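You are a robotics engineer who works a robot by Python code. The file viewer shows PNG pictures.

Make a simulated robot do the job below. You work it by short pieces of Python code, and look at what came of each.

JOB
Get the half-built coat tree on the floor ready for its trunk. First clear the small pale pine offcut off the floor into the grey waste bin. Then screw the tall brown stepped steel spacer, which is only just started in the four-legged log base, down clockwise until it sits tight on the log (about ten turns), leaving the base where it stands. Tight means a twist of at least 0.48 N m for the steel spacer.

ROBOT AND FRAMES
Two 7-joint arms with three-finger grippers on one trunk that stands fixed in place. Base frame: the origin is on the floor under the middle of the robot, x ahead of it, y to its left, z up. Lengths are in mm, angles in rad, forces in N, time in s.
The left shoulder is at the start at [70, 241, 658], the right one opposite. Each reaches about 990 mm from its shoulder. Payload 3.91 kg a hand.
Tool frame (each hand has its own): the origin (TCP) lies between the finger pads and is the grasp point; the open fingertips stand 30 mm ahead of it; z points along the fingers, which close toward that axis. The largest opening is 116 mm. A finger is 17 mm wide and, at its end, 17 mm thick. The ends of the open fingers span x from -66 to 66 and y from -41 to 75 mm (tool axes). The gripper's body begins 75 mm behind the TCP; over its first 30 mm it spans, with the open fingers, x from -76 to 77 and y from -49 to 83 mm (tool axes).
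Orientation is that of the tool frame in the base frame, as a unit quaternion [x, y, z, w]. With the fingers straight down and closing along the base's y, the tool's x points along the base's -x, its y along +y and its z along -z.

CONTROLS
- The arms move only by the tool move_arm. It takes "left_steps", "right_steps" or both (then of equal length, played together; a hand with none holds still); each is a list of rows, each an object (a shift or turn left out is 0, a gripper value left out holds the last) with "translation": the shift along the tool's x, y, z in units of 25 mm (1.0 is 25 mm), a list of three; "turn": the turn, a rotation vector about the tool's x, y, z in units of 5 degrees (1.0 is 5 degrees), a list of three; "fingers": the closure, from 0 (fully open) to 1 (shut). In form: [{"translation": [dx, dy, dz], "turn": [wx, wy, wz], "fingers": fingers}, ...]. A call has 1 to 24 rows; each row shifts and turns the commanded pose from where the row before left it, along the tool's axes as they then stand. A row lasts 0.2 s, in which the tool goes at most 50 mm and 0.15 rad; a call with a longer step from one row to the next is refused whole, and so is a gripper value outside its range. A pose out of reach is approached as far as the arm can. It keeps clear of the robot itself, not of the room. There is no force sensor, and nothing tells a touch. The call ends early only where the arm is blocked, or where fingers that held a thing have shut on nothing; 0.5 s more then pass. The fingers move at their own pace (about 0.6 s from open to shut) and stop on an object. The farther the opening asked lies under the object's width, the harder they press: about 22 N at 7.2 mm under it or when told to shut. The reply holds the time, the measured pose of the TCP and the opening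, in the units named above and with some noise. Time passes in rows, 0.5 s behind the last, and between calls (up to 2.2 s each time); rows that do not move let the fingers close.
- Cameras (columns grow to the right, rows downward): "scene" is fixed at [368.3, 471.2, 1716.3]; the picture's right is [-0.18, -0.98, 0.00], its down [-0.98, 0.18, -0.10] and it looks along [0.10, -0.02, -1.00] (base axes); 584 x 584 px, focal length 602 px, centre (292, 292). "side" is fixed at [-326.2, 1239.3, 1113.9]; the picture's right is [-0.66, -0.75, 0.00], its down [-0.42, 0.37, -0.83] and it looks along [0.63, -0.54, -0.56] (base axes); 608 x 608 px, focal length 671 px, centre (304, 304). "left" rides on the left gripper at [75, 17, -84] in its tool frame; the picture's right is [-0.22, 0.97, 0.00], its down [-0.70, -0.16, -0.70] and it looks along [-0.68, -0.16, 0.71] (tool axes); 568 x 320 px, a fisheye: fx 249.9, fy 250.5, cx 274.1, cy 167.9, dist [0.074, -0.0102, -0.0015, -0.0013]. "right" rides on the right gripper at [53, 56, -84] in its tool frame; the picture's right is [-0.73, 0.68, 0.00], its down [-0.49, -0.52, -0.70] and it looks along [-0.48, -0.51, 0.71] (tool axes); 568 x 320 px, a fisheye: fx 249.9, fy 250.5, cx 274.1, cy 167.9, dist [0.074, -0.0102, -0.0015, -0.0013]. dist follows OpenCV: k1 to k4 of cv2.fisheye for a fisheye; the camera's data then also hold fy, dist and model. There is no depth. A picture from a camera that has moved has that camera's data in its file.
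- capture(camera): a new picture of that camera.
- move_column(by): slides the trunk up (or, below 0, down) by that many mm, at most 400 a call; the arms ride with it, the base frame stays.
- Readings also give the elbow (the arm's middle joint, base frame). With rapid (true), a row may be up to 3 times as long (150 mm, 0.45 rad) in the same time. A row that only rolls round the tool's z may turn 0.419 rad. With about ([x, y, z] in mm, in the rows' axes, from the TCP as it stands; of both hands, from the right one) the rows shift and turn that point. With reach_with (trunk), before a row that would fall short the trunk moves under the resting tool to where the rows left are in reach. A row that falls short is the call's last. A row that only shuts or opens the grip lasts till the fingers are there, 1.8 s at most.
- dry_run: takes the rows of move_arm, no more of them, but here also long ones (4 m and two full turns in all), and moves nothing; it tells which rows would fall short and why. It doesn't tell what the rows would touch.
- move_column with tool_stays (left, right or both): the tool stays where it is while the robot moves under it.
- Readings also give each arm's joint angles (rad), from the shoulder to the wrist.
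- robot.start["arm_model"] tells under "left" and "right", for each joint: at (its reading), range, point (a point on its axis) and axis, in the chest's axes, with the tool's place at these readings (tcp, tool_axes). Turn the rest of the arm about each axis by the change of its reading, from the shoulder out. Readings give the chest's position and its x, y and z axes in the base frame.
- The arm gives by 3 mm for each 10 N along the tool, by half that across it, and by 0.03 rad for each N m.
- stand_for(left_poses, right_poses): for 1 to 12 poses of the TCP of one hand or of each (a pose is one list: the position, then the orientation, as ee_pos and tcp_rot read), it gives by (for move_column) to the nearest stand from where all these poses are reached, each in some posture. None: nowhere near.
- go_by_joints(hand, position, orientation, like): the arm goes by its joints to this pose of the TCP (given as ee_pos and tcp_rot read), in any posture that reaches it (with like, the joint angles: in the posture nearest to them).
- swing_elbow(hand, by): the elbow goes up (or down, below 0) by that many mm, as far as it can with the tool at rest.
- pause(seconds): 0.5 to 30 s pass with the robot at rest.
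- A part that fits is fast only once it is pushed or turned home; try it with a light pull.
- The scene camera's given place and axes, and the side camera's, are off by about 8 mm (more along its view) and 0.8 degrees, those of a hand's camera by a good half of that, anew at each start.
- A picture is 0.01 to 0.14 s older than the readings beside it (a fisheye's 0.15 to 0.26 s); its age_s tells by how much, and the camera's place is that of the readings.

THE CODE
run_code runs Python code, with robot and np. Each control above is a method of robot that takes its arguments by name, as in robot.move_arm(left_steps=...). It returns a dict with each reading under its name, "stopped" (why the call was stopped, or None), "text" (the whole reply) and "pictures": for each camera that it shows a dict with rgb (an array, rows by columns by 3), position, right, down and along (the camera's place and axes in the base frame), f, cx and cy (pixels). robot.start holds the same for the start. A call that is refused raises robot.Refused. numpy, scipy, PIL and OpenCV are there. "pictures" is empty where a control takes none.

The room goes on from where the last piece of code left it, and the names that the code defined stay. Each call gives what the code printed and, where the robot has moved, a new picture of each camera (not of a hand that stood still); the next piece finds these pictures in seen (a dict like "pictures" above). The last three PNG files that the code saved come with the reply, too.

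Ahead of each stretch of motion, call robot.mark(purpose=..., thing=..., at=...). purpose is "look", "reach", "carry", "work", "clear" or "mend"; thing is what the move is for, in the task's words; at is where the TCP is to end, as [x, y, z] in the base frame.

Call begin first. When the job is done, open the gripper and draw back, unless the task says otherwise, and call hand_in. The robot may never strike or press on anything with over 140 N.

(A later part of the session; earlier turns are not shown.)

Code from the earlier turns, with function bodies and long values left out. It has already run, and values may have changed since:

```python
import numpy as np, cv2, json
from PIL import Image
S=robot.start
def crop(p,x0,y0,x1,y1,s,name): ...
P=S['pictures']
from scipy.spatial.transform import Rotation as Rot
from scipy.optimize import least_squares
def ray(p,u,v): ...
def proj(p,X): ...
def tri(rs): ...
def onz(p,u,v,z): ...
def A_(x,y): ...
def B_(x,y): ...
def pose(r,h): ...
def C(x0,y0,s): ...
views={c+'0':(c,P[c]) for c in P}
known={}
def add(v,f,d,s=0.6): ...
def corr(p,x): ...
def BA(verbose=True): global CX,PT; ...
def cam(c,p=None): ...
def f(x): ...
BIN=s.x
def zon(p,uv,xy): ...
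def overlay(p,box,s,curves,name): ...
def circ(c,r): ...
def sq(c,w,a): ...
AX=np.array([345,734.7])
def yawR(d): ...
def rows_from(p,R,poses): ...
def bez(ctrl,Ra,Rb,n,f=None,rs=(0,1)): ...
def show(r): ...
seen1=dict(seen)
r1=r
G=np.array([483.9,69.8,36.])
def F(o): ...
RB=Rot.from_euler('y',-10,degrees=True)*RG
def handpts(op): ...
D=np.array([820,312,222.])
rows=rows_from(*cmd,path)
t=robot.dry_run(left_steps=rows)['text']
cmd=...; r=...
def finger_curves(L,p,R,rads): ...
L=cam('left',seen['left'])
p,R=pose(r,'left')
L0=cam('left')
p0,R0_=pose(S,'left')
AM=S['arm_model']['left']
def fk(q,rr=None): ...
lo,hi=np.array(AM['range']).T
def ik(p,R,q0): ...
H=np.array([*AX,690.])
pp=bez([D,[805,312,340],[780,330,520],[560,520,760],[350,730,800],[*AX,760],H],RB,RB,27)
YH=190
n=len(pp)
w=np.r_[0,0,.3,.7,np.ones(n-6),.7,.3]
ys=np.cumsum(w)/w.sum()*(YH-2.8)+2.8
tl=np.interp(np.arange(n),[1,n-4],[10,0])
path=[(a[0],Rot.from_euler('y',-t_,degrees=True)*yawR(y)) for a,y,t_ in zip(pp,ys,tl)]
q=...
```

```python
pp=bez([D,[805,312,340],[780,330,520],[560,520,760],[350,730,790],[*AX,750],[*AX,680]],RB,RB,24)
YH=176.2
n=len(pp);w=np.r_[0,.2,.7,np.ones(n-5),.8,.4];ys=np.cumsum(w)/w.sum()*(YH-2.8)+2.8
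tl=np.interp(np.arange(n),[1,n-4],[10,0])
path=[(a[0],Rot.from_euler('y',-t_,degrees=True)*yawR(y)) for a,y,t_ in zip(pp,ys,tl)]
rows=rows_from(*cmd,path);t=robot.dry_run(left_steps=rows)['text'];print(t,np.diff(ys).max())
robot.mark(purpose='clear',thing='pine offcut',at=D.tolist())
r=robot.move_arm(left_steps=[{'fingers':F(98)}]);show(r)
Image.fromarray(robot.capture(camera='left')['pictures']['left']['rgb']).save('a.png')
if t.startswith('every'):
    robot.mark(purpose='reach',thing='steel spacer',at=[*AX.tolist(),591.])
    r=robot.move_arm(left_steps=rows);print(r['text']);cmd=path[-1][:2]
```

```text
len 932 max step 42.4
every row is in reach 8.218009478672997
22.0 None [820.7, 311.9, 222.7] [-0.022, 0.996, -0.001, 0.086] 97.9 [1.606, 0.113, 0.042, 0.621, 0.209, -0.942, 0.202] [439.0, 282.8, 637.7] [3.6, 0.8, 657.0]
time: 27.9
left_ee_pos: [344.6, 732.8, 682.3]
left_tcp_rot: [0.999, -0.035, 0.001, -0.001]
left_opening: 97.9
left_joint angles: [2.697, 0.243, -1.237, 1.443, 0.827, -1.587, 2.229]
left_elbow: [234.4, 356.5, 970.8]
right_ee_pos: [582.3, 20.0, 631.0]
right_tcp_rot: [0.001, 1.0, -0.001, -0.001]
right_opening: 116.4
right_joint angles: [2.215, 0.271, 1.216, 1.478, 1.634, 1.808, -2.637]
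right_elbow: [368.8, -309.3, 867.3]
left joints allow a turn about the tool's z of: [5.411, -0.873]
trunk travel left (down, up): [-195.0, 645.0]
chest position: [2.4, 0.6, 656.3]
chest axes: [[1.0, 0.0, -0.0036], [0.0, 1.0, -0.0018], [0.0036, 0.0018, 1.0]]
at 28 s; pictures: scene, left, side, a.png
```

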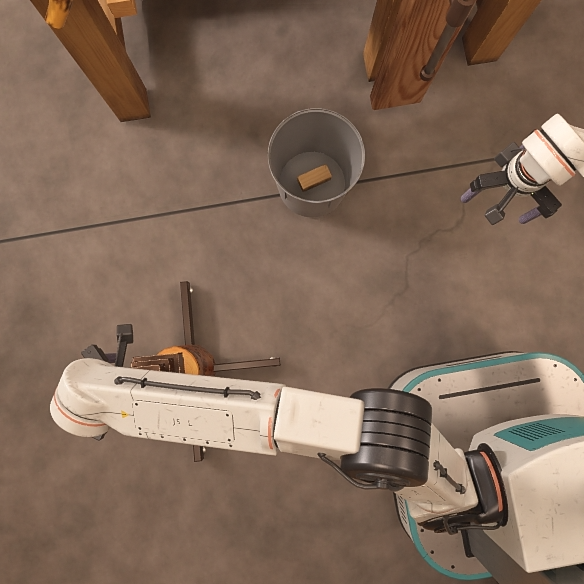

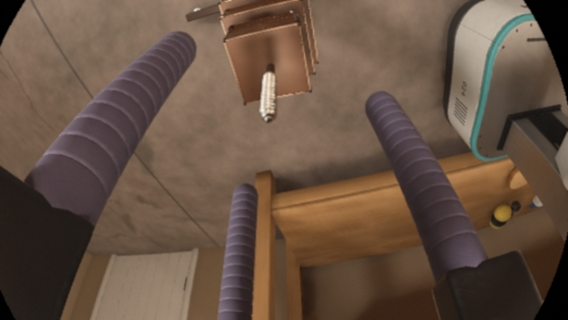

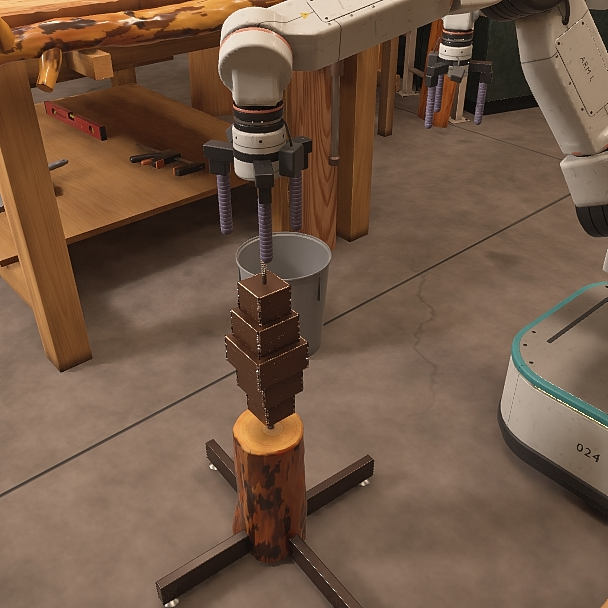

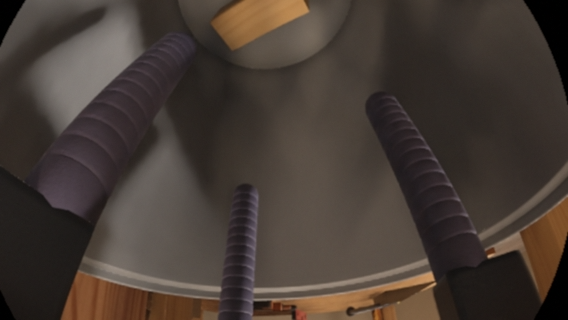

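```python
np.set_printoptions(precision=1)
seen2=dict(seen);r2=r
def avg(c,n=6):
    ps=[robot.capture(camera=c) for i in range(n)]
    q=dict(ps[-1]['pictures'][c]);q['rgb']=np.mean([a['pictures'][c]['rgb'] for a in ps],0).round().astype(np.uint8)
    return q,ps
Lq,ps=avg('left',3);print(ps[-1]['text']);print([a['pictures']['left']['position'] for a in ps],seen['left']['position'])
L=cam('left',Lq)
crop(L,200,0,340,135,7,'a.png')
overlay(L,(200,0,340,135),7,[(sq([*AX,584],55.5,-3.8),(0,255,0)),(sq([*AX,533.2],74,-3.8),(0,255,0)),(np.array([[*AX,584],[*AX,660]]),(255,0,0))],'b.png')
crop(seen['side'],200,170,320,310,7,'c.png')
```

```text
taken
[array([418.5, 710.3, 766.4]), array([418.5, 710.3, 766.4]), array([418.5, 710.3, 766.4])] [418.5 710.3 766.4]
at 28 s; pictures: a.png, b.png, c.png
```

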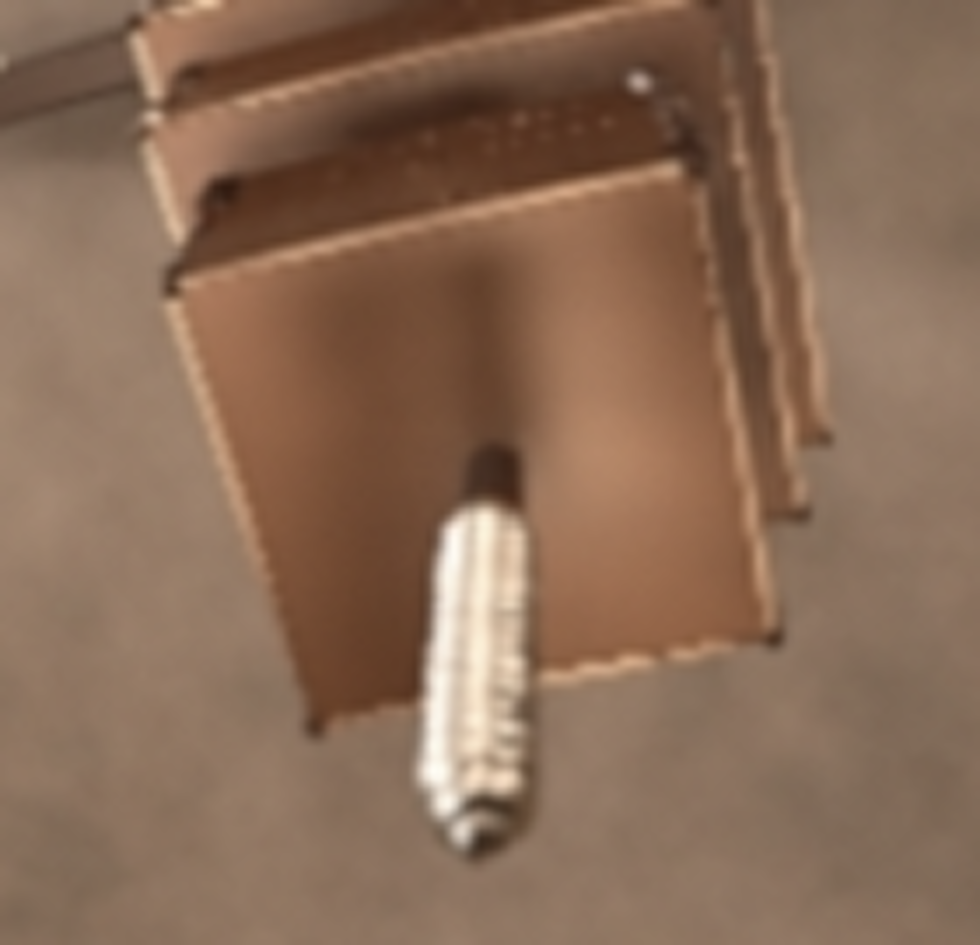

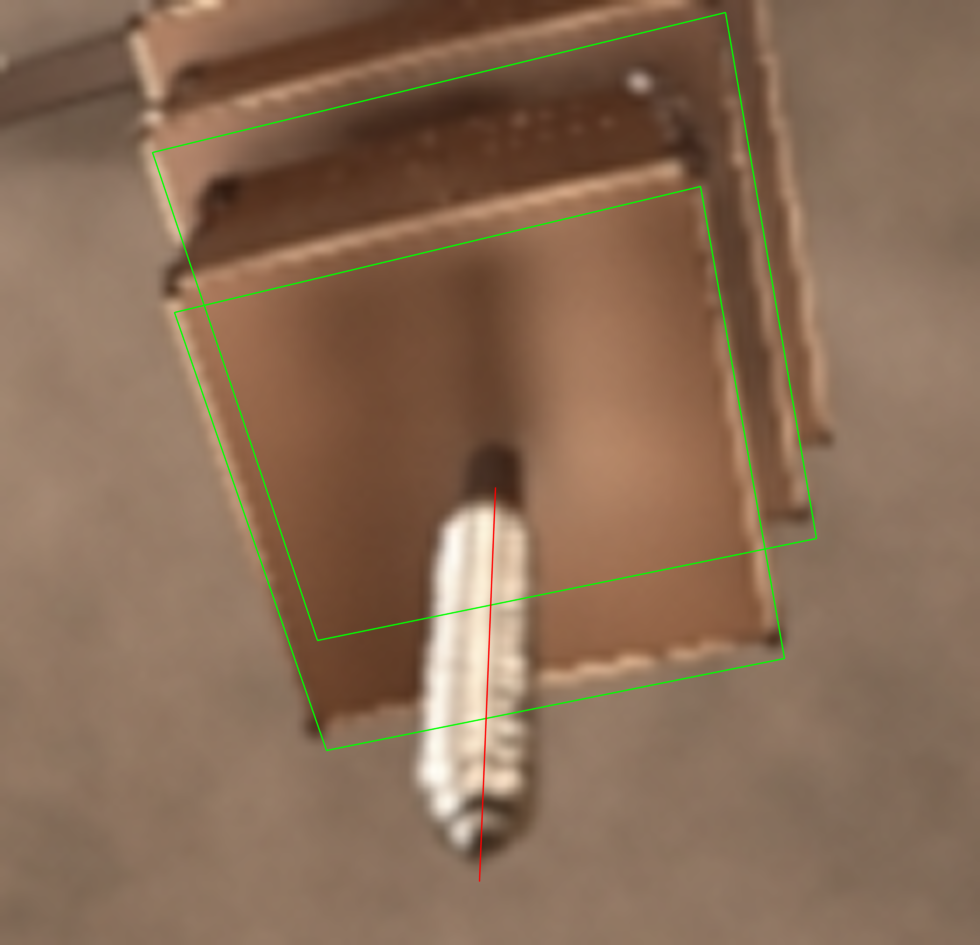

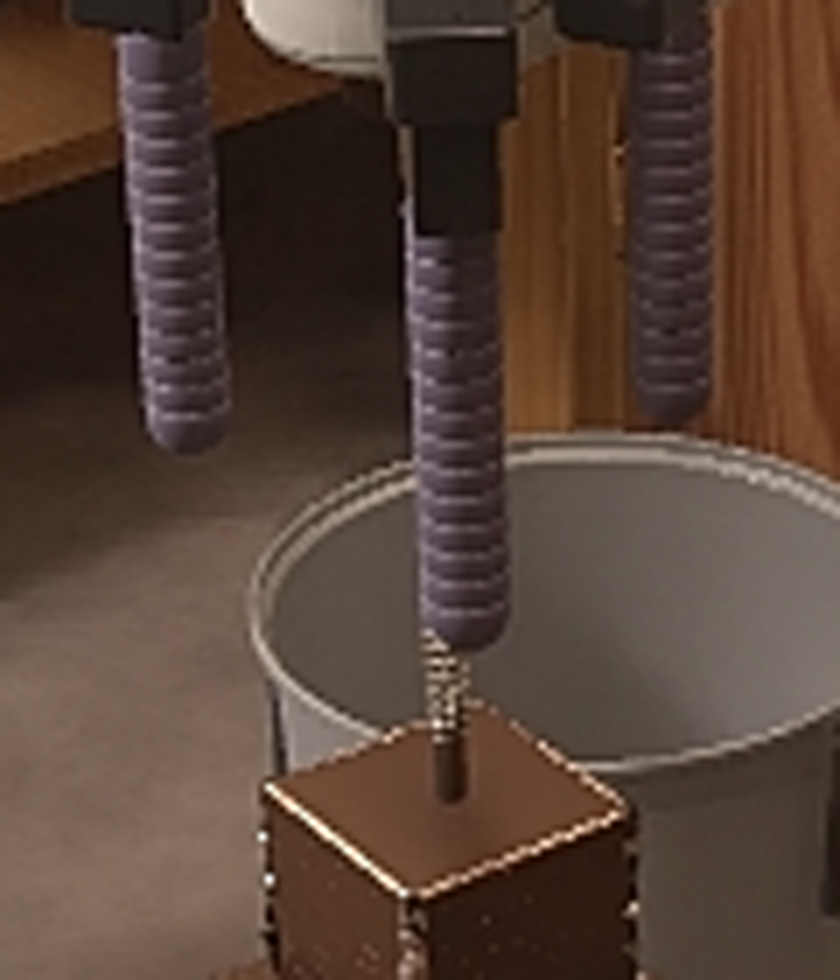

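```python
def tipsat(op):
    rr=op/2+8.5;return np.array([[0,rr,21.5],[.866*rr,-rr/2,21.5],[-.866*rr,-rr/2,21.5]])
views['left2']=('left',seen2['left']);views['side2']=('side',seen2['side']);views['left1']=('left',seen1['left']);views['side1']=('side',seen1['side'])
for nm,rr_ in(('left2',r2),('left1',r1)):
    p,R=pose(rr_,'left');W=p+R.apply(tipsat(rr_['left_opening']))
    for i in range(3): known[nm+'_%d'%i]=W[i]
add('side2',C(200,170,7),{'left2_1':(189,415),'left2_2':(466,607),'left2_0':(670,385)},0.4)
add('side1',C(390,290,8),{'left1_0':(154,559),'left1_1':(510,503)},0.5)
add('left2',C(200,0,7),{'t1 left(+x+y)':(168,285),'t1 far':(699,161),'t1 right(-x-y)':(778,639),'t1 near(-x+y)':(313,731),'t2 left':(143,122),'t2 right':(808,515),'t3 left':(132,26),'t3 right':(830,439),'tip':(478,838)},0.6)
add('left1',C(170,0,5),{'offFL':(339,631),'offFR':(142,475),'offNL':(803,249)},0.8)
BA()
T=np.array([PT[k] for k in('t1 left(+x+y)','t1 near(-x+y)','t1 right(-x-y)','t1 far')]);c=T.mean(0);print(c,np.linalg.norm(T-np.roll(T,1,0),axis=1),(np.degrees(np.arctan2(*(T-c)[:,[1,0]].T))%90-45))
```

```text
scene [ 9.6  2.7 -2.2] [-0.45, 0.36, -0.45]
side [-2.9  1.2  6.2] [-0.0, 0.08, 0.46]
left [1.9 2.6 1.7] [-0.09, -0.21, 0.08]
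right [-0.4  5.  -2.2] [0.03, -0.04, 0.16]
benchA [1097.3  833.8    0.4]
benchB [1097.   745.4    0. ]
foot1L [591.1 725.8  59.7]
foot1R [590.  705.9  59.8]
foot4a [376.  977.6  56.3]
foot4b [355.4 978.7  60.6]
leg2A [1095.1 -208.4    0.2]
leg2B [1096.1 -297.5   -0.1]
offFL [498.8 122.1  38.4]
offFR [464.5 101.2  39.3]
offNL [449.5 200.   39.4]
offNR [416.  178.3  39.4]
plankB [972.1 -18.7  95.2]
screwbase [346.  734.4 582.9]
t1 far [372.3 704.5 580.9]
t1 left(+x+y) [376.4 760.7 580.7]
t1 near(-x+y) [321.  764.8 582.9]
t1 right(-x-y) [316.9 709.  582.4]
t2 left [387.5 769.4 529.8]
t2 near [312.6 774.  531.8]
t2 right [308.6 700.5 532.2]
t3 left [396.6 777.7 480.3]
t3 near [304.2 784.1 481.3]
t3 right [298.  691.9 480.8]
tip [346.9 734.1 657.4]
[346.7 734.8 581.7] [56.4 55.6 55.9 55.6] [-3.9 -4.5 -4.1 -4.7]
at 28 s; pictures: none, as the robot has not moved
```

```python
AX=np.array([346.6,734.6]);Y0=205.8
print(np.round(ik(np.array([*AX,589]),yawR(Y0),np.array(r['left_joint angles'])),2).tolist())
G=np.array([346.8,735.6,588.5])
path=bez([cmd[0],G],cmd[1],yawR(Y0),6)
rows=rows_from(*cmd,path);t=robot.dry_run(left_steps=rows)['text'];print(t)
if t.startswith('every'):
    robot.mark(purpose='reach',thing='steel spacer',at=G.tolist())
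    r=robot.move_arm(left_steps=rows);print(r['text']);cmd=path[-1][:2]
```

```text
[2.53, 0.27, -1.24, 1.55, 0.94, -1.4, 2.56]
len 92 max step 22.9
every row is in reach
time: 29.7
left_ee_pos: [346.7, 736.1, 590.5]
left_tcp_rot: [0.975, 0.224, 0.001, -0.002]
left_opening: 97.9
left_joint angles: [2.543, 0.265, -1.244, 1.564, 0.925, -1.388, 2.555]
left_elbow: [275.0, 367.8, 942.9]
right_ee_pos: [582.3, 19.8, 631.1]
right_tcp_rot: [0.001, 1.0, -0.001, -0.001]
right_opening: 116.4
right_joint angles: [2.217, 0.272, 1.216, 1.48, 1.634, 1.808, -2.637]
right_elbow: [368.8, -309.3, 867.3]
left joints allow a turn about the tool's z of: [5.934, -0.524]
trunk travel left (down, up): [-195.0, 645.0]
chest position: [2.5, 0.6, 656.3]
chest axes: [[1.0, 0.0, -0.0037], [0.0, 1.0, -0.0018], [0.0037, 0.0018, 1.0]]
at 30 s; pictures: scene, left, side
```

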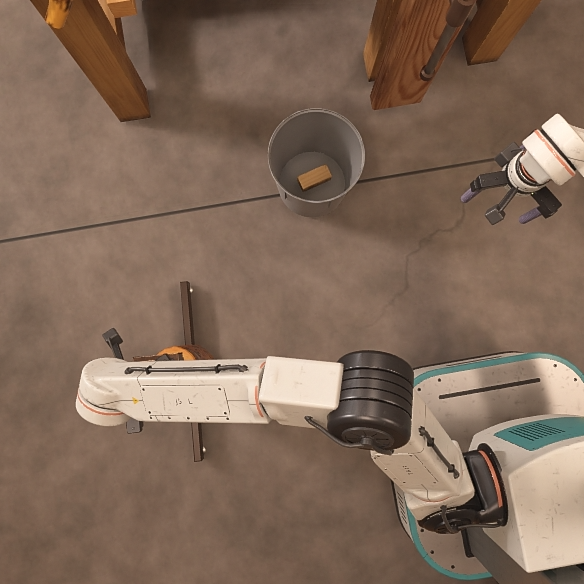

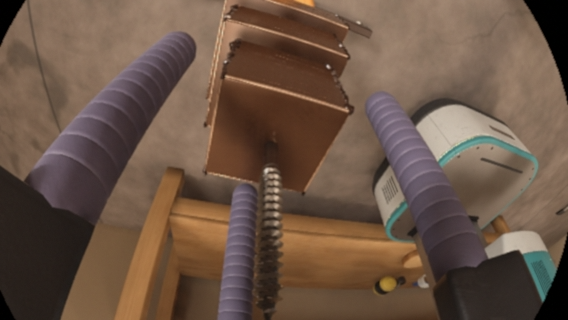

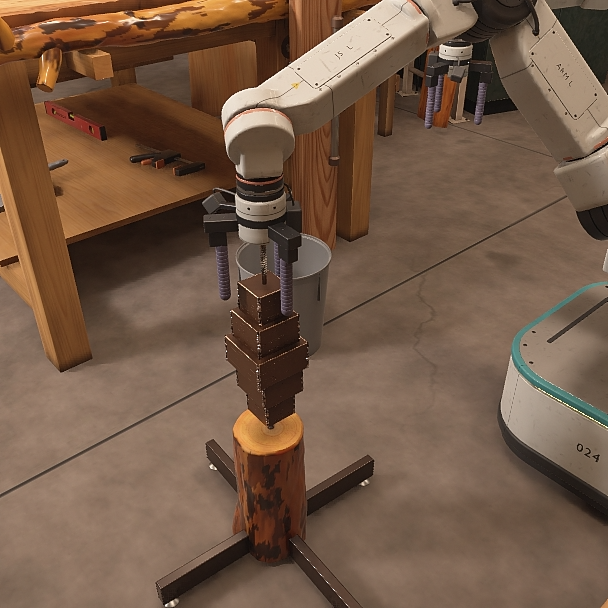

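```python
seen3=dict(seen);r3=r
L=cam('left',seen['left']);p,R=pose(r,'left')
crop(L,180,50,380,220,5,'a.png')
overlay(L,(120,0,460,320),3,[(sq([*AX,581.7],55.8,-4.2),(0,255,0)),(sq([*AX,531],74,-4.2),(0,255,0)),(np.array([[*AX,z] for z in np.linspace(582,658,10)]),(255,0,0))]+finger_curves(L,p,R,[97.9/2+8.5]*3),'b.png')
crop(seen['side'],195,200,325,340,7,'c.png')
```

```text
at 30 s; pictures: a.png, b.png, c.png
```

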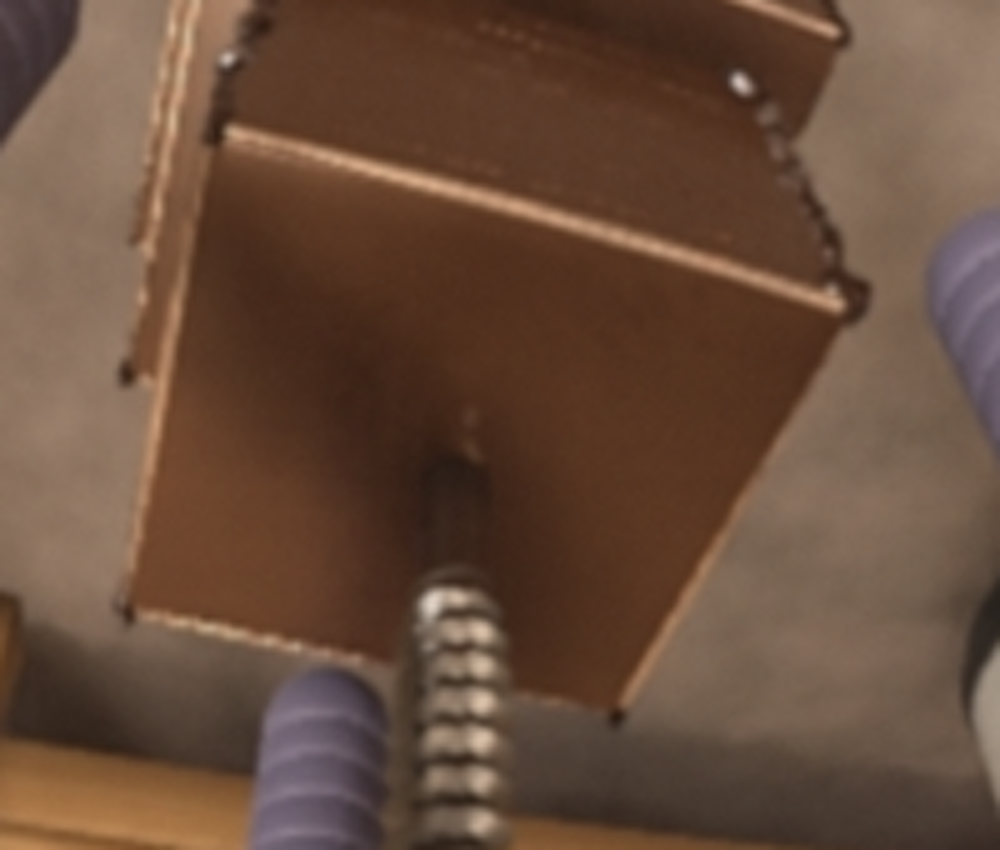

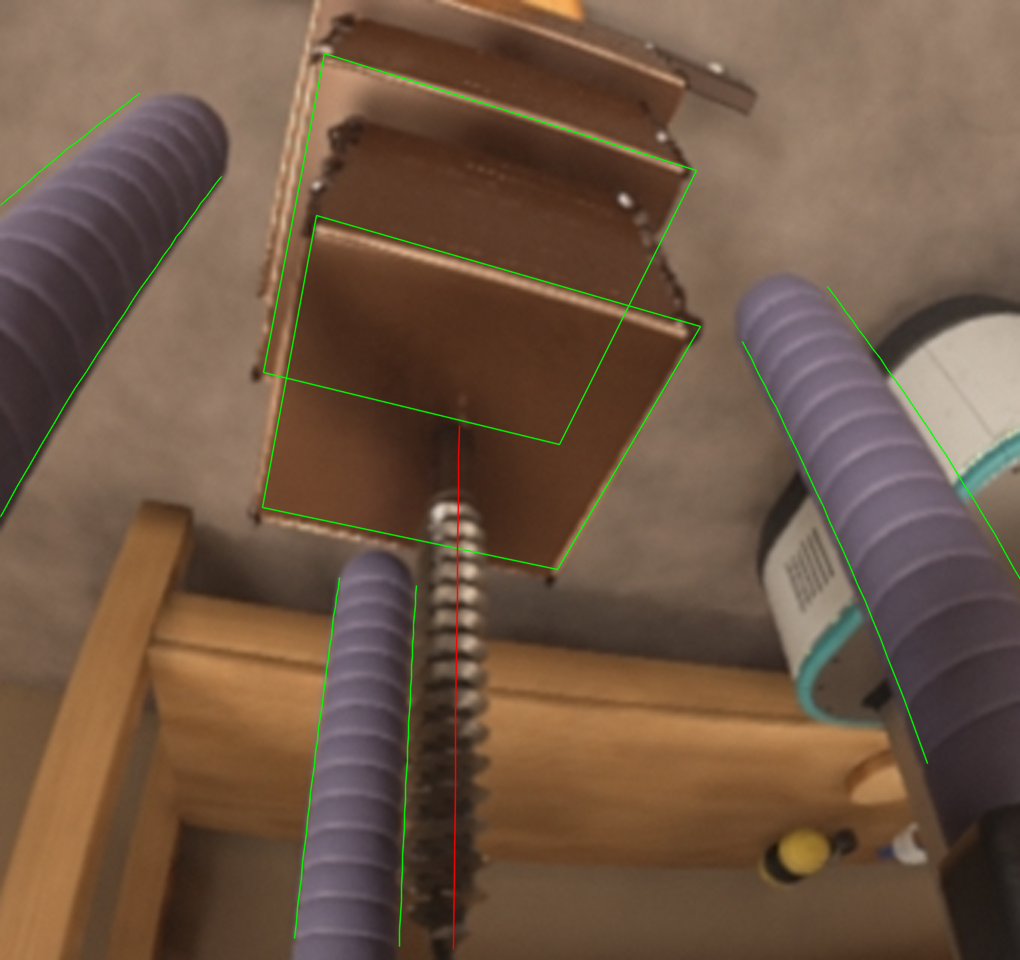

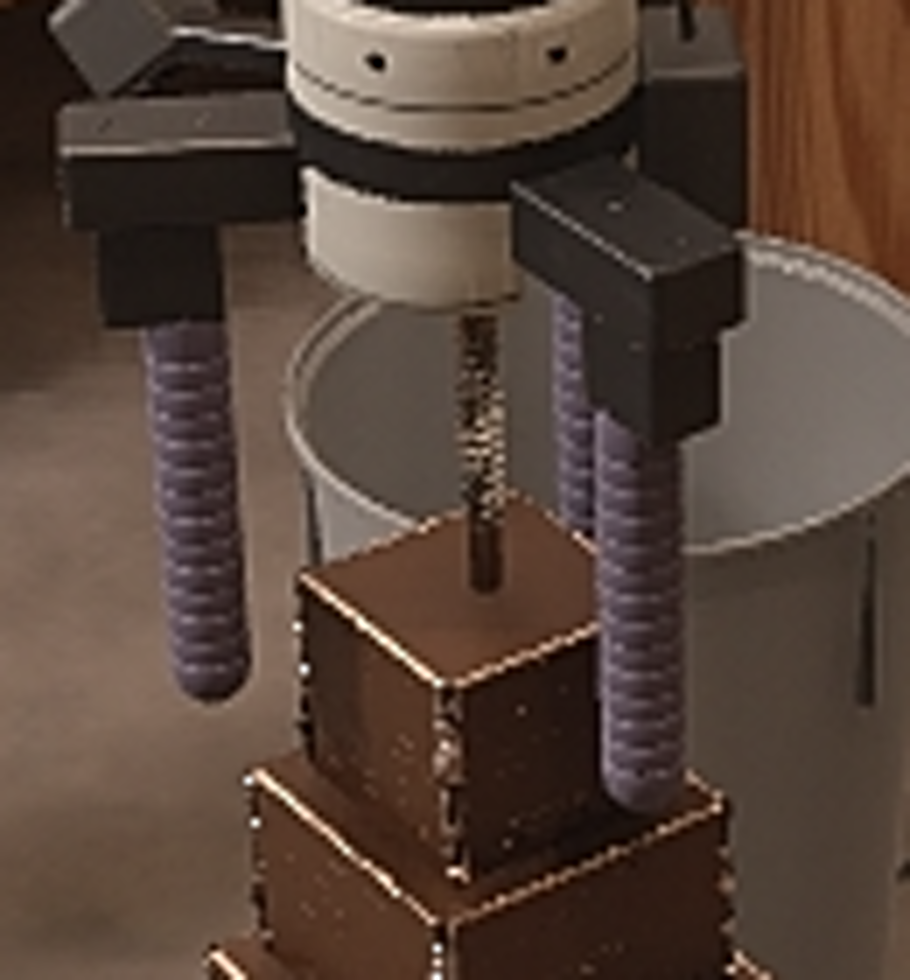

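```python
def yaw_of(R): 
    v=R.apply([0,1,0]);return (np.degrees(np.arctan2(v[1],v[0]))-90)%360
def fit_sq(L,uvs,x0,w=None):
    uvs=np.array(uvs)
    def f(x):
        u=proj(L,sq(x[:3],w or x[4],x[3])[:4])
        d=u[None]-uvs[:,None];j=np.linalg.norm(d,axis=2).argmin(1)
        return np.r_[d[np.arange(len(uvs)),j].ravel(),(x[4]-55.8)*1e-3,0 if w else (x[2]-x0[2])*10]
    s=least_squares(f,[*x0,55.8]);return s.x,s.fun
uv=[C(180,50,5)(*q) for q in[(213,129),(856,306),(618,715),(126,610)]]
print(fit_sq(L,uv,[*AX,582,-4.2],55.8));print(fit_sq(L,uv,[*AX,582,-4.2]));print(p,yaw_of(R))
views['left3']=('left',seen3['left']);views['side3']=('side',seen3['side'])
W=p+R.apply(tipsat(97.5))
for i in range(3): known['left3_%d'%i]=W[i]
add('side3',C(195,200,7),{'left3_1':(211,664),'left3_2':(643,772)},0.4)
add('left3',C(180,50,5),{'t1 left(+x+y)':(213,129),'t1 far':(856,306),'t1 right(-x-y)':(618,715),'t1 near(-x+y)':(126,610),'t2 near':(126,375)},0.8)
add('left3',C(120,0,3),{'left3_1':(176,149),'left3_0':(785,321),'left3_2':(378,586)},0.8)
BA()
T=np.array([PT[k] for k in('t1 left(+x+y)','t1 near(-x+y)','t1 right(-x-y)','t1 far')]);c=T.mean(0);print(c,np.linalg.norm(T-np.roll(T,1,0),axis=1),(np.degrees(np.arctan2(*(T-c)[:,[1,0]].T))%90-45))
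```

```text
(array([345.4, 735.4, 582.9,  -4.1,  55.8]), array([-0.3, -0.5, -0.1,  0.7,  0.3, -0.4,  0.2,  0.1,  0. ,  0. ]))
(array([344.6, 735.2, 582. ,  -4.1,  56.4]), array([-0.3, -0.5, -0.1,  0.7,  0.3, -0.4,  0.2,  0.1,  0. ,  0. ]))
[346.7 736.1 590.5] 205.87790224978176
res left0 left0_0 [0.8 0.6]
res left0 left0_1 [-1.4  1.4]
res left0 leg2B [-0.2 -1. ]
res scene0 tip [ 1.  -0.3]
res left2 t1 left(+x+y) [-0.1  1.6]
res left2 t1 far [-0.4  1.1]
res side3 left3_2 [-0.7 -0.9]
res left3 t1 left(+x+y) [ 0.6 -0.9]
res left3 t1 far [ 0.9 -0.6]
res left3 t1 right(-x-y) [ 0.9 -0.6]
res left3 left3_1 [-0.9 -1.4]
scene [ 8.1  4.  -2.7] [-0.38, 0.42, -0.41]
side [-4.4  0.7  7.5] [-0.01, 0.13, 0.51]
left [2.2 1.7 1.8] [-0.31, -0.3, 0.01]
right [-0.3  4.8 -2.3] [-0.04, -0.06, 0.18]
benchA [1098.4  832.7    0.4]
benchB [1098.1  744.3    0.1]
foot1L [592.1 725.2  59.8]
foot1R [590.9 705.3  59.9]
foot4a [377.  977.4  57.1]
foot4b [356.3 978.5  61.4]
leg2A [1095.8 -209.9    0.2]
leg2B [1096.7 -299.1   -0.1]
offFL [498.9 122.   38.1]
offFR [464.6 101.1  39. ]
offNL [449.4 199.9  39.4]
offNR [416.6 177.8  39.2]
plankB [971.2 -18.8  98.6]
screwbase [346.1 734.7 583.5]
t1 far [371.9 705.  581.6]
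t1 left(+x+y) [375.8 760.8 582.5]
t1 near(-x+y) [321.3 764.9 583.7]
t1 right(-x-y) [317.  709.6 583.4]
t2 left [387.5 769.4 530.4]
t2 near [312.8 775.3 532.7]
t2 right [308.8 700.8 532.8]
t3 left [396.4 777.8 481.2]
t3 near [304.6 784.4 482. ]
t3 right [298.2 692.3 481.6]
tip [347.3 733.9 657.5]
[346.5 735.1 582.8] [55.9 54.7 55.5 55.1] [-3.8 -4.8 -4.2 -4.8]
at 30 s; pictures: none, as the robot has not moved
```

```python
G=cmd[0]+[-0.5,-0.9,-0.5]
robot.mark(purpose='reach',thing='steel spacer',at=G.tolist())
path=[(G,cmd[1],F(74)),(G,cmd[1],F(60))]
rows=rows_from(*cmd,path);rows[1]={'fingers':F(60)}
r=robot.move_arm(left_steps=rows);show(r);cmd=path[-1][:2]
L=cam('left',robot.capture(camera='left')['pictures']['left']);p,R=pose(r,'left');AX=np.array([346.2,735.2])
overlay(L,(120,0,460,320),3,[(sq([*AX,582.8],55.5,-4.2),(0,255,0)),(np.array([[*AX,z] for z in np.linspace(582,658,10)]),(255,0,0))]+finger_curves(L,p,R,[r['left_opening']/2+8.5]*3),'b.png')
```

```text
30.8 None [346.2, 733.6, 589.6] [0.974, 0.225, -0.001, -0.001] 67.6 [2.543, 0.265, -1.243, 1.567, 0.925, -1.388, 2.555] [274.7, 366.5, 941.0] [2.4, 0.6, 656.3]
at 31 s; pictures: scene, left, side, b.png
```

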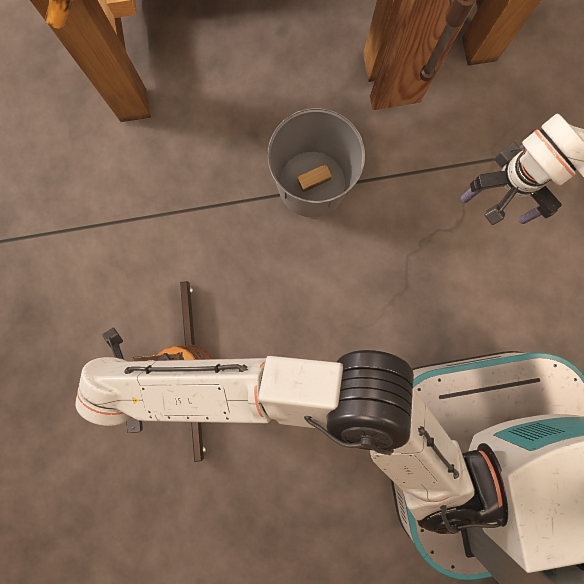

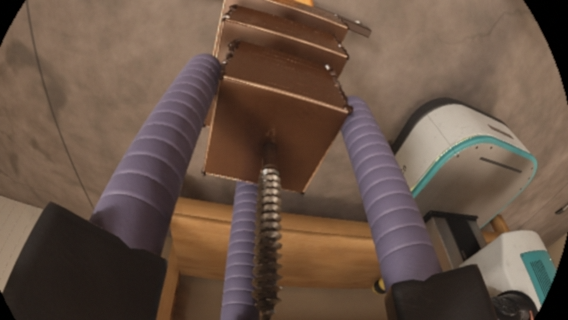

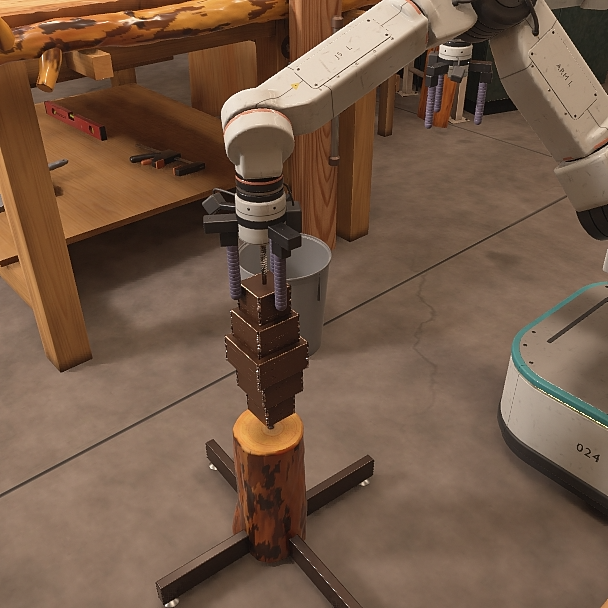

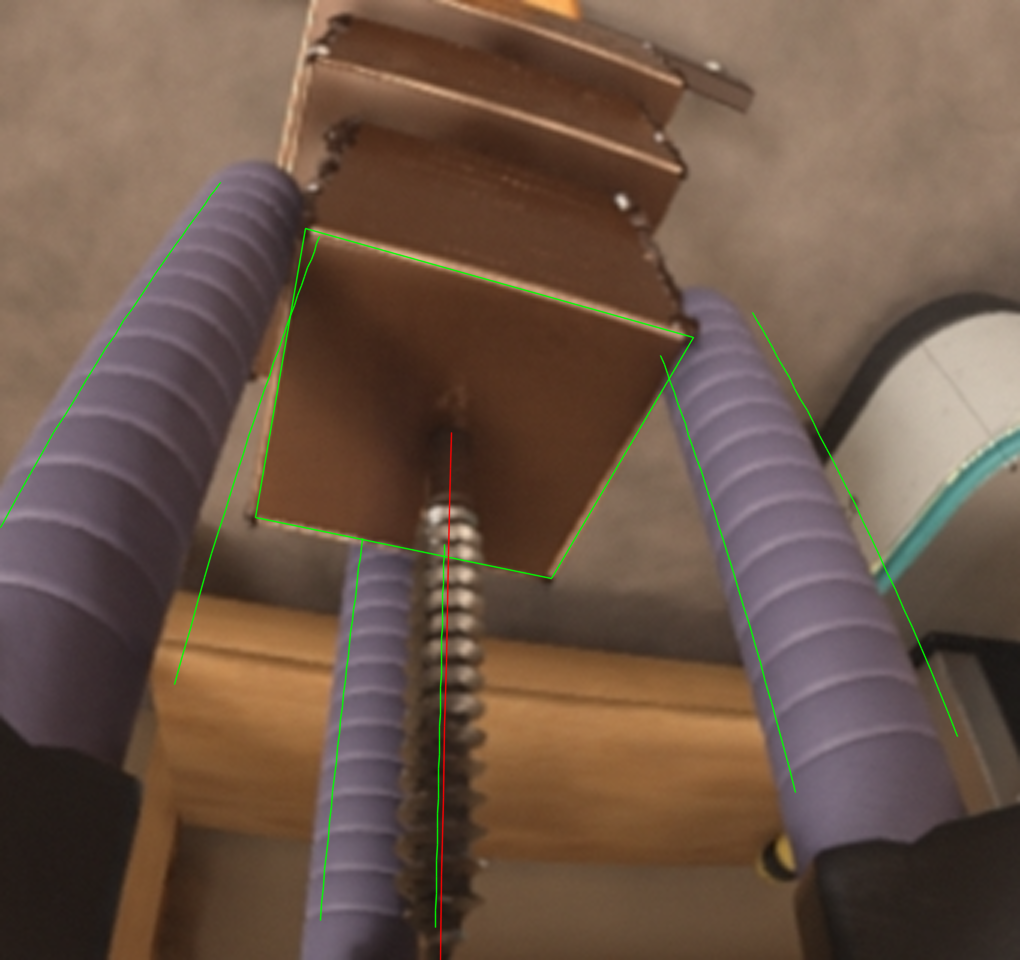

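```python
rel=[]
for rr_,pc in((S,P['left']),(r1,seen1['left']),(r2,seen2['left']),(r3,seen3['left']),(r,seen['left'])):
    p,R=pose(rr_,'left');rel.append(np.array([R.inv().apply(pc['position']-p)]+[R.inv().apply(pc[k]) for k in('right','down','along')]));print(np.round(rel[-1],3).tolist())
print(r['pictures'].keys())
rl=rel[0]
TC=dict(P['left']);TC.update(position=rl[0],right=rl[1],down=rl[2],along=rl[3]);TC=corr(TC,CX['left'])
def handcam(rgb,p,R):
    q=dict(TC);q.update(rgb=rgb,position=p+R.apply(TC['position']),right=R.apply(TC['right']),down=R.apply(TC['down']),along=R.apply(TC['along']));return q
def pose_from_pic(pc):
    M=np.stack([pc[k] for k in('right','down','along')],1)@np.linalg.inv(rl[1:].T);R=Rot.from_matrix(M);return pc['position']-R.apply(rl[0]),R
for pc in(seen1['left'],seen2['left'],seen3['left'],seen['left']):
    p,R=pose_from_pic(pc);print(p,yaw_of(R))
L=handcam(seen['left']['rgb'],p,R)
overlay(L,(120,0,460,320),3,[(sq([*AX,582.8],55.5,-4.2),(0,255,0)),(np.array([[*AX,z] for z in np.linspace(582,658,10)]),(255,0,0))]+finger_curves(L,p,R,[r['left_opening']/2+8.5]*3),'b.png')
def track(c,uv,img,hw=10,sr=12):
    g=lambda a:cv2.resize(cv2.cvtColor(np.ascontiguousarray(a),cv2.COLOR_RGB2GRAY),None,fx=8,fy=8,interpolation=cv2.INTER_CUBIC)
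    u,v=uv;A=np.pad(P[c]['rgb'],((40,40),(40,40),(0,0)),'edge');B=np.pad(img,((40,40),(40,40),(0,0)),'edge');u+=40;v+=40
    m=cv2.matchTemplate(g(B[v-hw-sr:v+hw+sr,u-hw-sr:u+hw+sr]),g(A[v-hw:v+hw,u-hw:u+hw]),cv2.TM_CCOEFF_NORMED)
    _,s,_,l=cv2.minMaxLoc(m);return (round(l[0]/8-sr,1),round(l[1]/8-sr,1))
def legs():
    a=robot.capture(camera='side')['pictures']['side']['rgb']
    return [track('side',uv,a) for uv in((212,447),(366,463),(166,590))]
print(legs())
```

```text
[[74.4, 17.534, -83.135], [-0.225, 0.974, -0.002], [-0.696, -0.162, -0.699], [-0.682, -0.156, 0.715]]
[[74.63, 19.164, -84.215], [-0.225, 0.974, 0.002], [-0.696, -0.159, -0.701], [-0.682, -0.159, 0.714]]
[[75.456, 17.099, -83.99], [-0.223, 0.975, 0.001], [-0.696, -0.159, -0.7], [-0.682, -0.157, 0.714]]
[[73.66, 17.215, -82.851], [-0.222, 0.975, -0.002], [-0.696, -0.16, -0.7], [-0.682, -0.154, 0.714]]
[[74.941, 15.85, -83.551], [-0.226, 0.974, -0.002], [-0.698, -0.163, -0.697], [-0.679, -0.157, 0.717]]
dict_keys([])
[463.  157.3 120.3] 2.047271478241086
[345.6 733.3 683.2] 176.08521479336656
[345.9 735.9 590.3] 206.0272875341908
[346.1 735.6 589.8] 205.91272302409078
[(0.0, 0.0), (0.0, 0.0), (0.0, 0.0)]
at 31 s; pictures: b.png
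```

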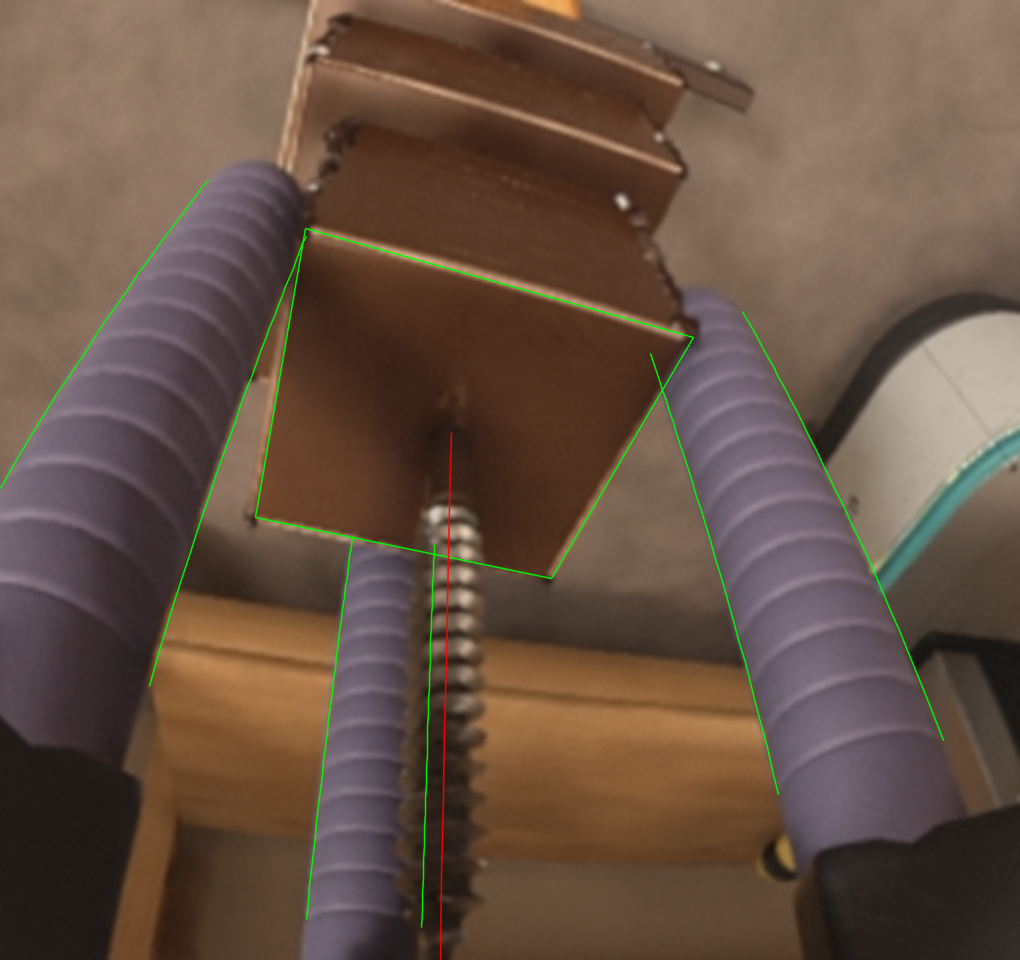

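```python
PITCH=3.6
def prof(total,mx=23.5):
    n=2
    while True:
        w=np.minimum(np.minimum(np.arange(1,n+1),np.arange(n,0,-1)),2.9)
        if abs(total)*w.max()/w.sum()<=mx: return total*w/w.sum()
        n+=1
def screw_rows(total): return [{'translation':[0,0,a/360*PITCH/25],'turn':[0,0,a/5]} for a in prof(total)]
cz=cmd[0][2];cy=Y0;turned=0
robot.mark(purpose='work',thing='steel spacer',at=[*AX.tolist(),cz-3])
try:
    r=robot.move_arm(left_steps=screw_rows(300));print(r['text']);cz-=3;cy-=300;turned+=300
    print(legs())
except robot.Refused as e: print('refused',e)
```

```text
time: 34.5
left_ee_pos: [344.7, 733.5, 587.2]
left_tcp_rot: [0.733, 0.68, 0.0, 0.0]
left_opening: 67.6
left_joint angles: [2.979, 0.48, -0.955, 1.571, 0.209, -1.276, -2.253]
left_elbow: [144.3, 436.3, 967.3]
right_ee_pos: [582.3, 20.5, 631.3]
right_tcp_rot: [0.001, 1.0, -0.001, -0.001]
right_opening: 116.4
right_joint angles: [2.215, 0.271, 1.215, 1.477, 1.634, 1.808, -2.637]
right_elbow: [368.8, -310.9, 869.2]
left joints allow a turn about the tool's z of: [0.698, -5.76]
trunk travel left (down, up): [-195.0, 645.0]
chest position: [1.9, 0.7, 656.4]
chest axes: [[1.0, 0.0001, -0.0027], [-0.0001, 1.0, -0.002], [0.0027, 0.002, 1.0]]
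[(0.0, 0.0), (0.0, 0.0), (0.0, 0.0)]
at 35 s; pictures: scene, left, side
```

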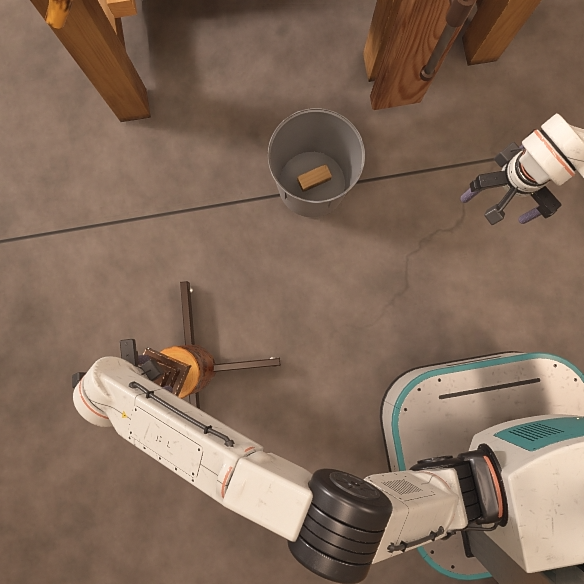

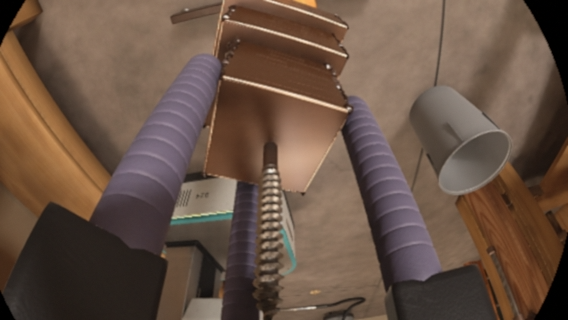

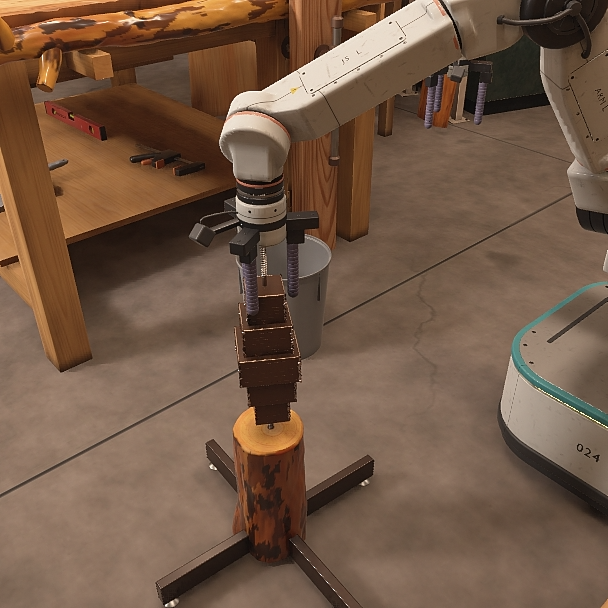

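```python
p,R=pose_from_pic(seen['left']);print(p,yaw_of(R),cy%360,cz)
L=handcam(seen['left']['rgb'],p,R)
def view(name='b.png',sy=None):
    pc=robot.capture(camera='left')['pictures']['left'];p,R=pose_from_pic(pc);L=handcam(pc['rgb'],p,R)
    zt=582.8-turned/360*PITCH
    overlay(L,(150,0,420,320),3,[(sq([*AX,zt],55.5,-4.2-turned),(0,255,0)),(np.array([[*AX,z] for z in np.linspace(zt,zt+75,10)]),(255,0,0))],name)
    print('hand',p,round(yaw_of(R),2),'cmd',round(cy%360,2),round(cz,1),'turned',turned)
view()
crop(seen['side'],220,370,320,470,8,'c.png')
print(robot.dry_run(left_steps=screw_rows(30)+[{'turn':[0,0,a/5]} for a in prof(-330)])['text'])
```

```text
[345.3 734.  586.9] 265.6206623515707 265.8 585.0
hand [345.3 734.  586.9] 265.62 cmd 265.8 585.0 turned 300
every row is in reach
at 35 s; pictures: scene, side, b.png, c.png
```

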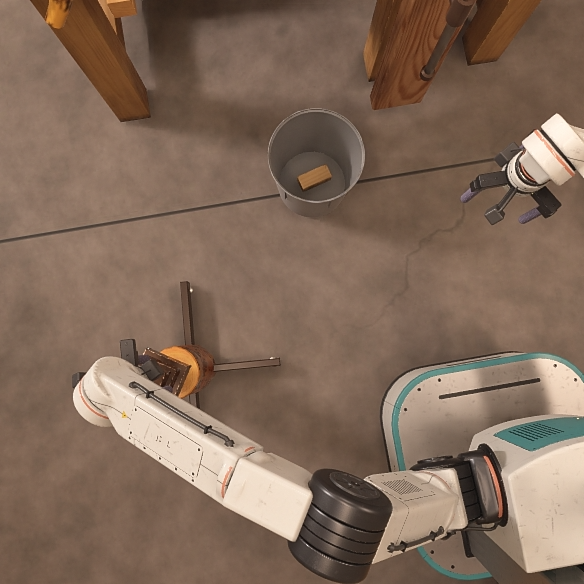

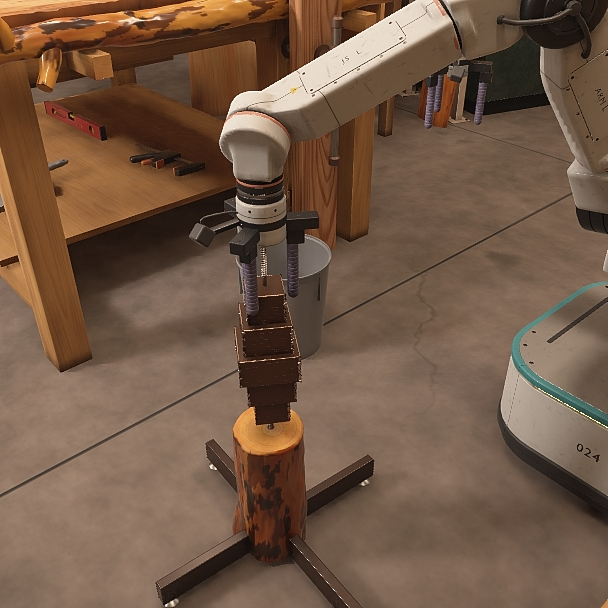

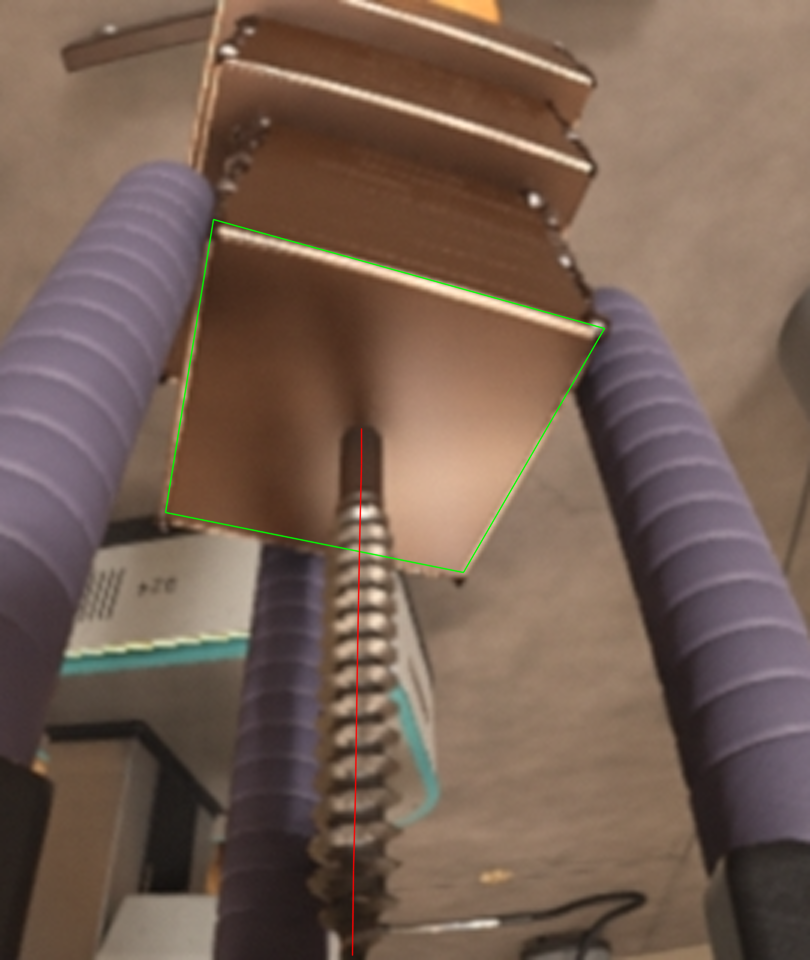

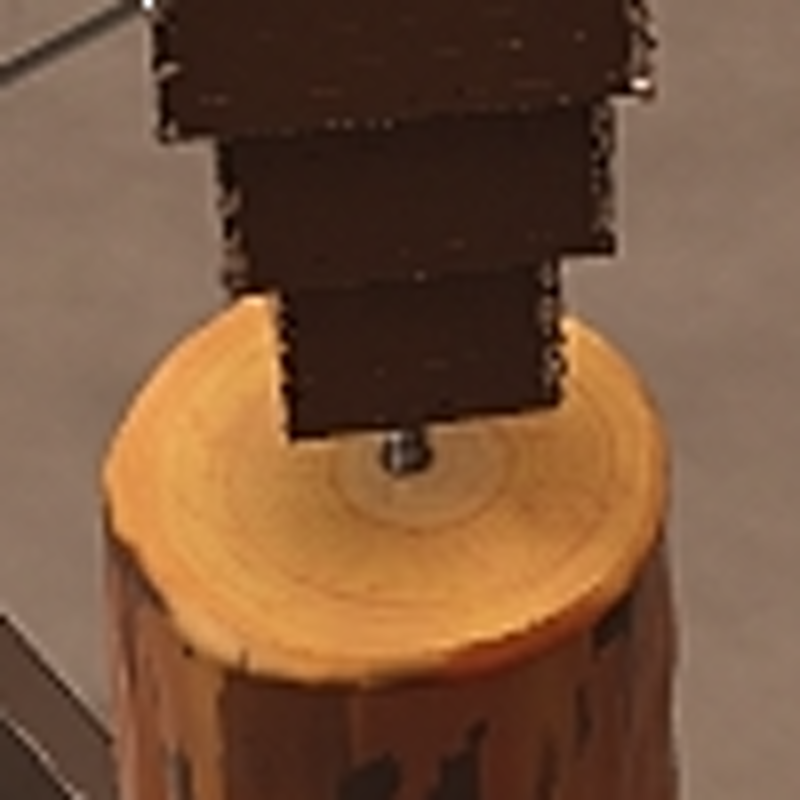

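```python
LOG=[]
def state(tag):
    pc=robot.capture(camera='left')['pictures']['left'];p,R=pose_from_pic(pc)
    lag=(yaw_of(R)-cy+180)%360-180;lag2=(yaw_of(pose(r,'left')[1])-cy+180)%360-180;lg=legs()
    LOG.append(dict(tag=tag,turned=turned,p=p,R=R,lag=lag,rgb=pc['rgb'],r=r))
    print(tag,turned,'t',r['time'],r['stopped'],p,'cz',round(cz,1),'lag %.2f %.2f'%(lag,lag2),'open',r['left_opening'],'j1,j7',r['left_joint angles'][0],r['left_joint angles'][6],lg)
    return r['stopped'] is None and abs(lag)<1.0 and np.abs(lg).max()<1.5 and 64<r['left_opening']<70.5
def stroke(a):
    global r,cz,cy,turned
    robot.mark(purpose='work',thing='steel spacer',at=[*AX.tolist(),float(cz-a/360*PITCH)])
    r=robot.move_arm(left_steps=screw_rows(a));cz-=a/360*PITCH;cy-=a;turned+=a
    return state('stroke')
def regrip(a):
    global r,cy
    robot.mark(purpose='work',thing='steel spacer',at=[*AX.tolist(),float(cz)])
    r=robot.move_arm(left_steps=[{'fingers':F(94)}]+[{'turn':[0,0,x/5]} for x in prof(-a)]+[{'fingers':F(60)}]);cy+=a
    return state('regrip')
if stroke(30): regrip(330)
view()
```

```text
stroke 330 t 35.3 None [345.3 735.7 586.1] cz 584.7 lag -0.43 -0.36 open 67.6 j1,j7 2.976 -2.782 [(0.0, 0.0), (0.0, 0.0), (0.0, 0.0)]
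regrip 330 t 44.9 None [346.3 734.3 587.8] cz 584.7 lag 0.24 0.21 open 67.6 j1,j7 2.246 2.426 [(0.0, 0.0), (0.0, 0.0), (0.0, 0.0)]
hand [346.3 734.3 587.8] 206.04 cmd 205.8 584.7 turned 330
at 45 s; pictures: scene, left, side, b.png
```

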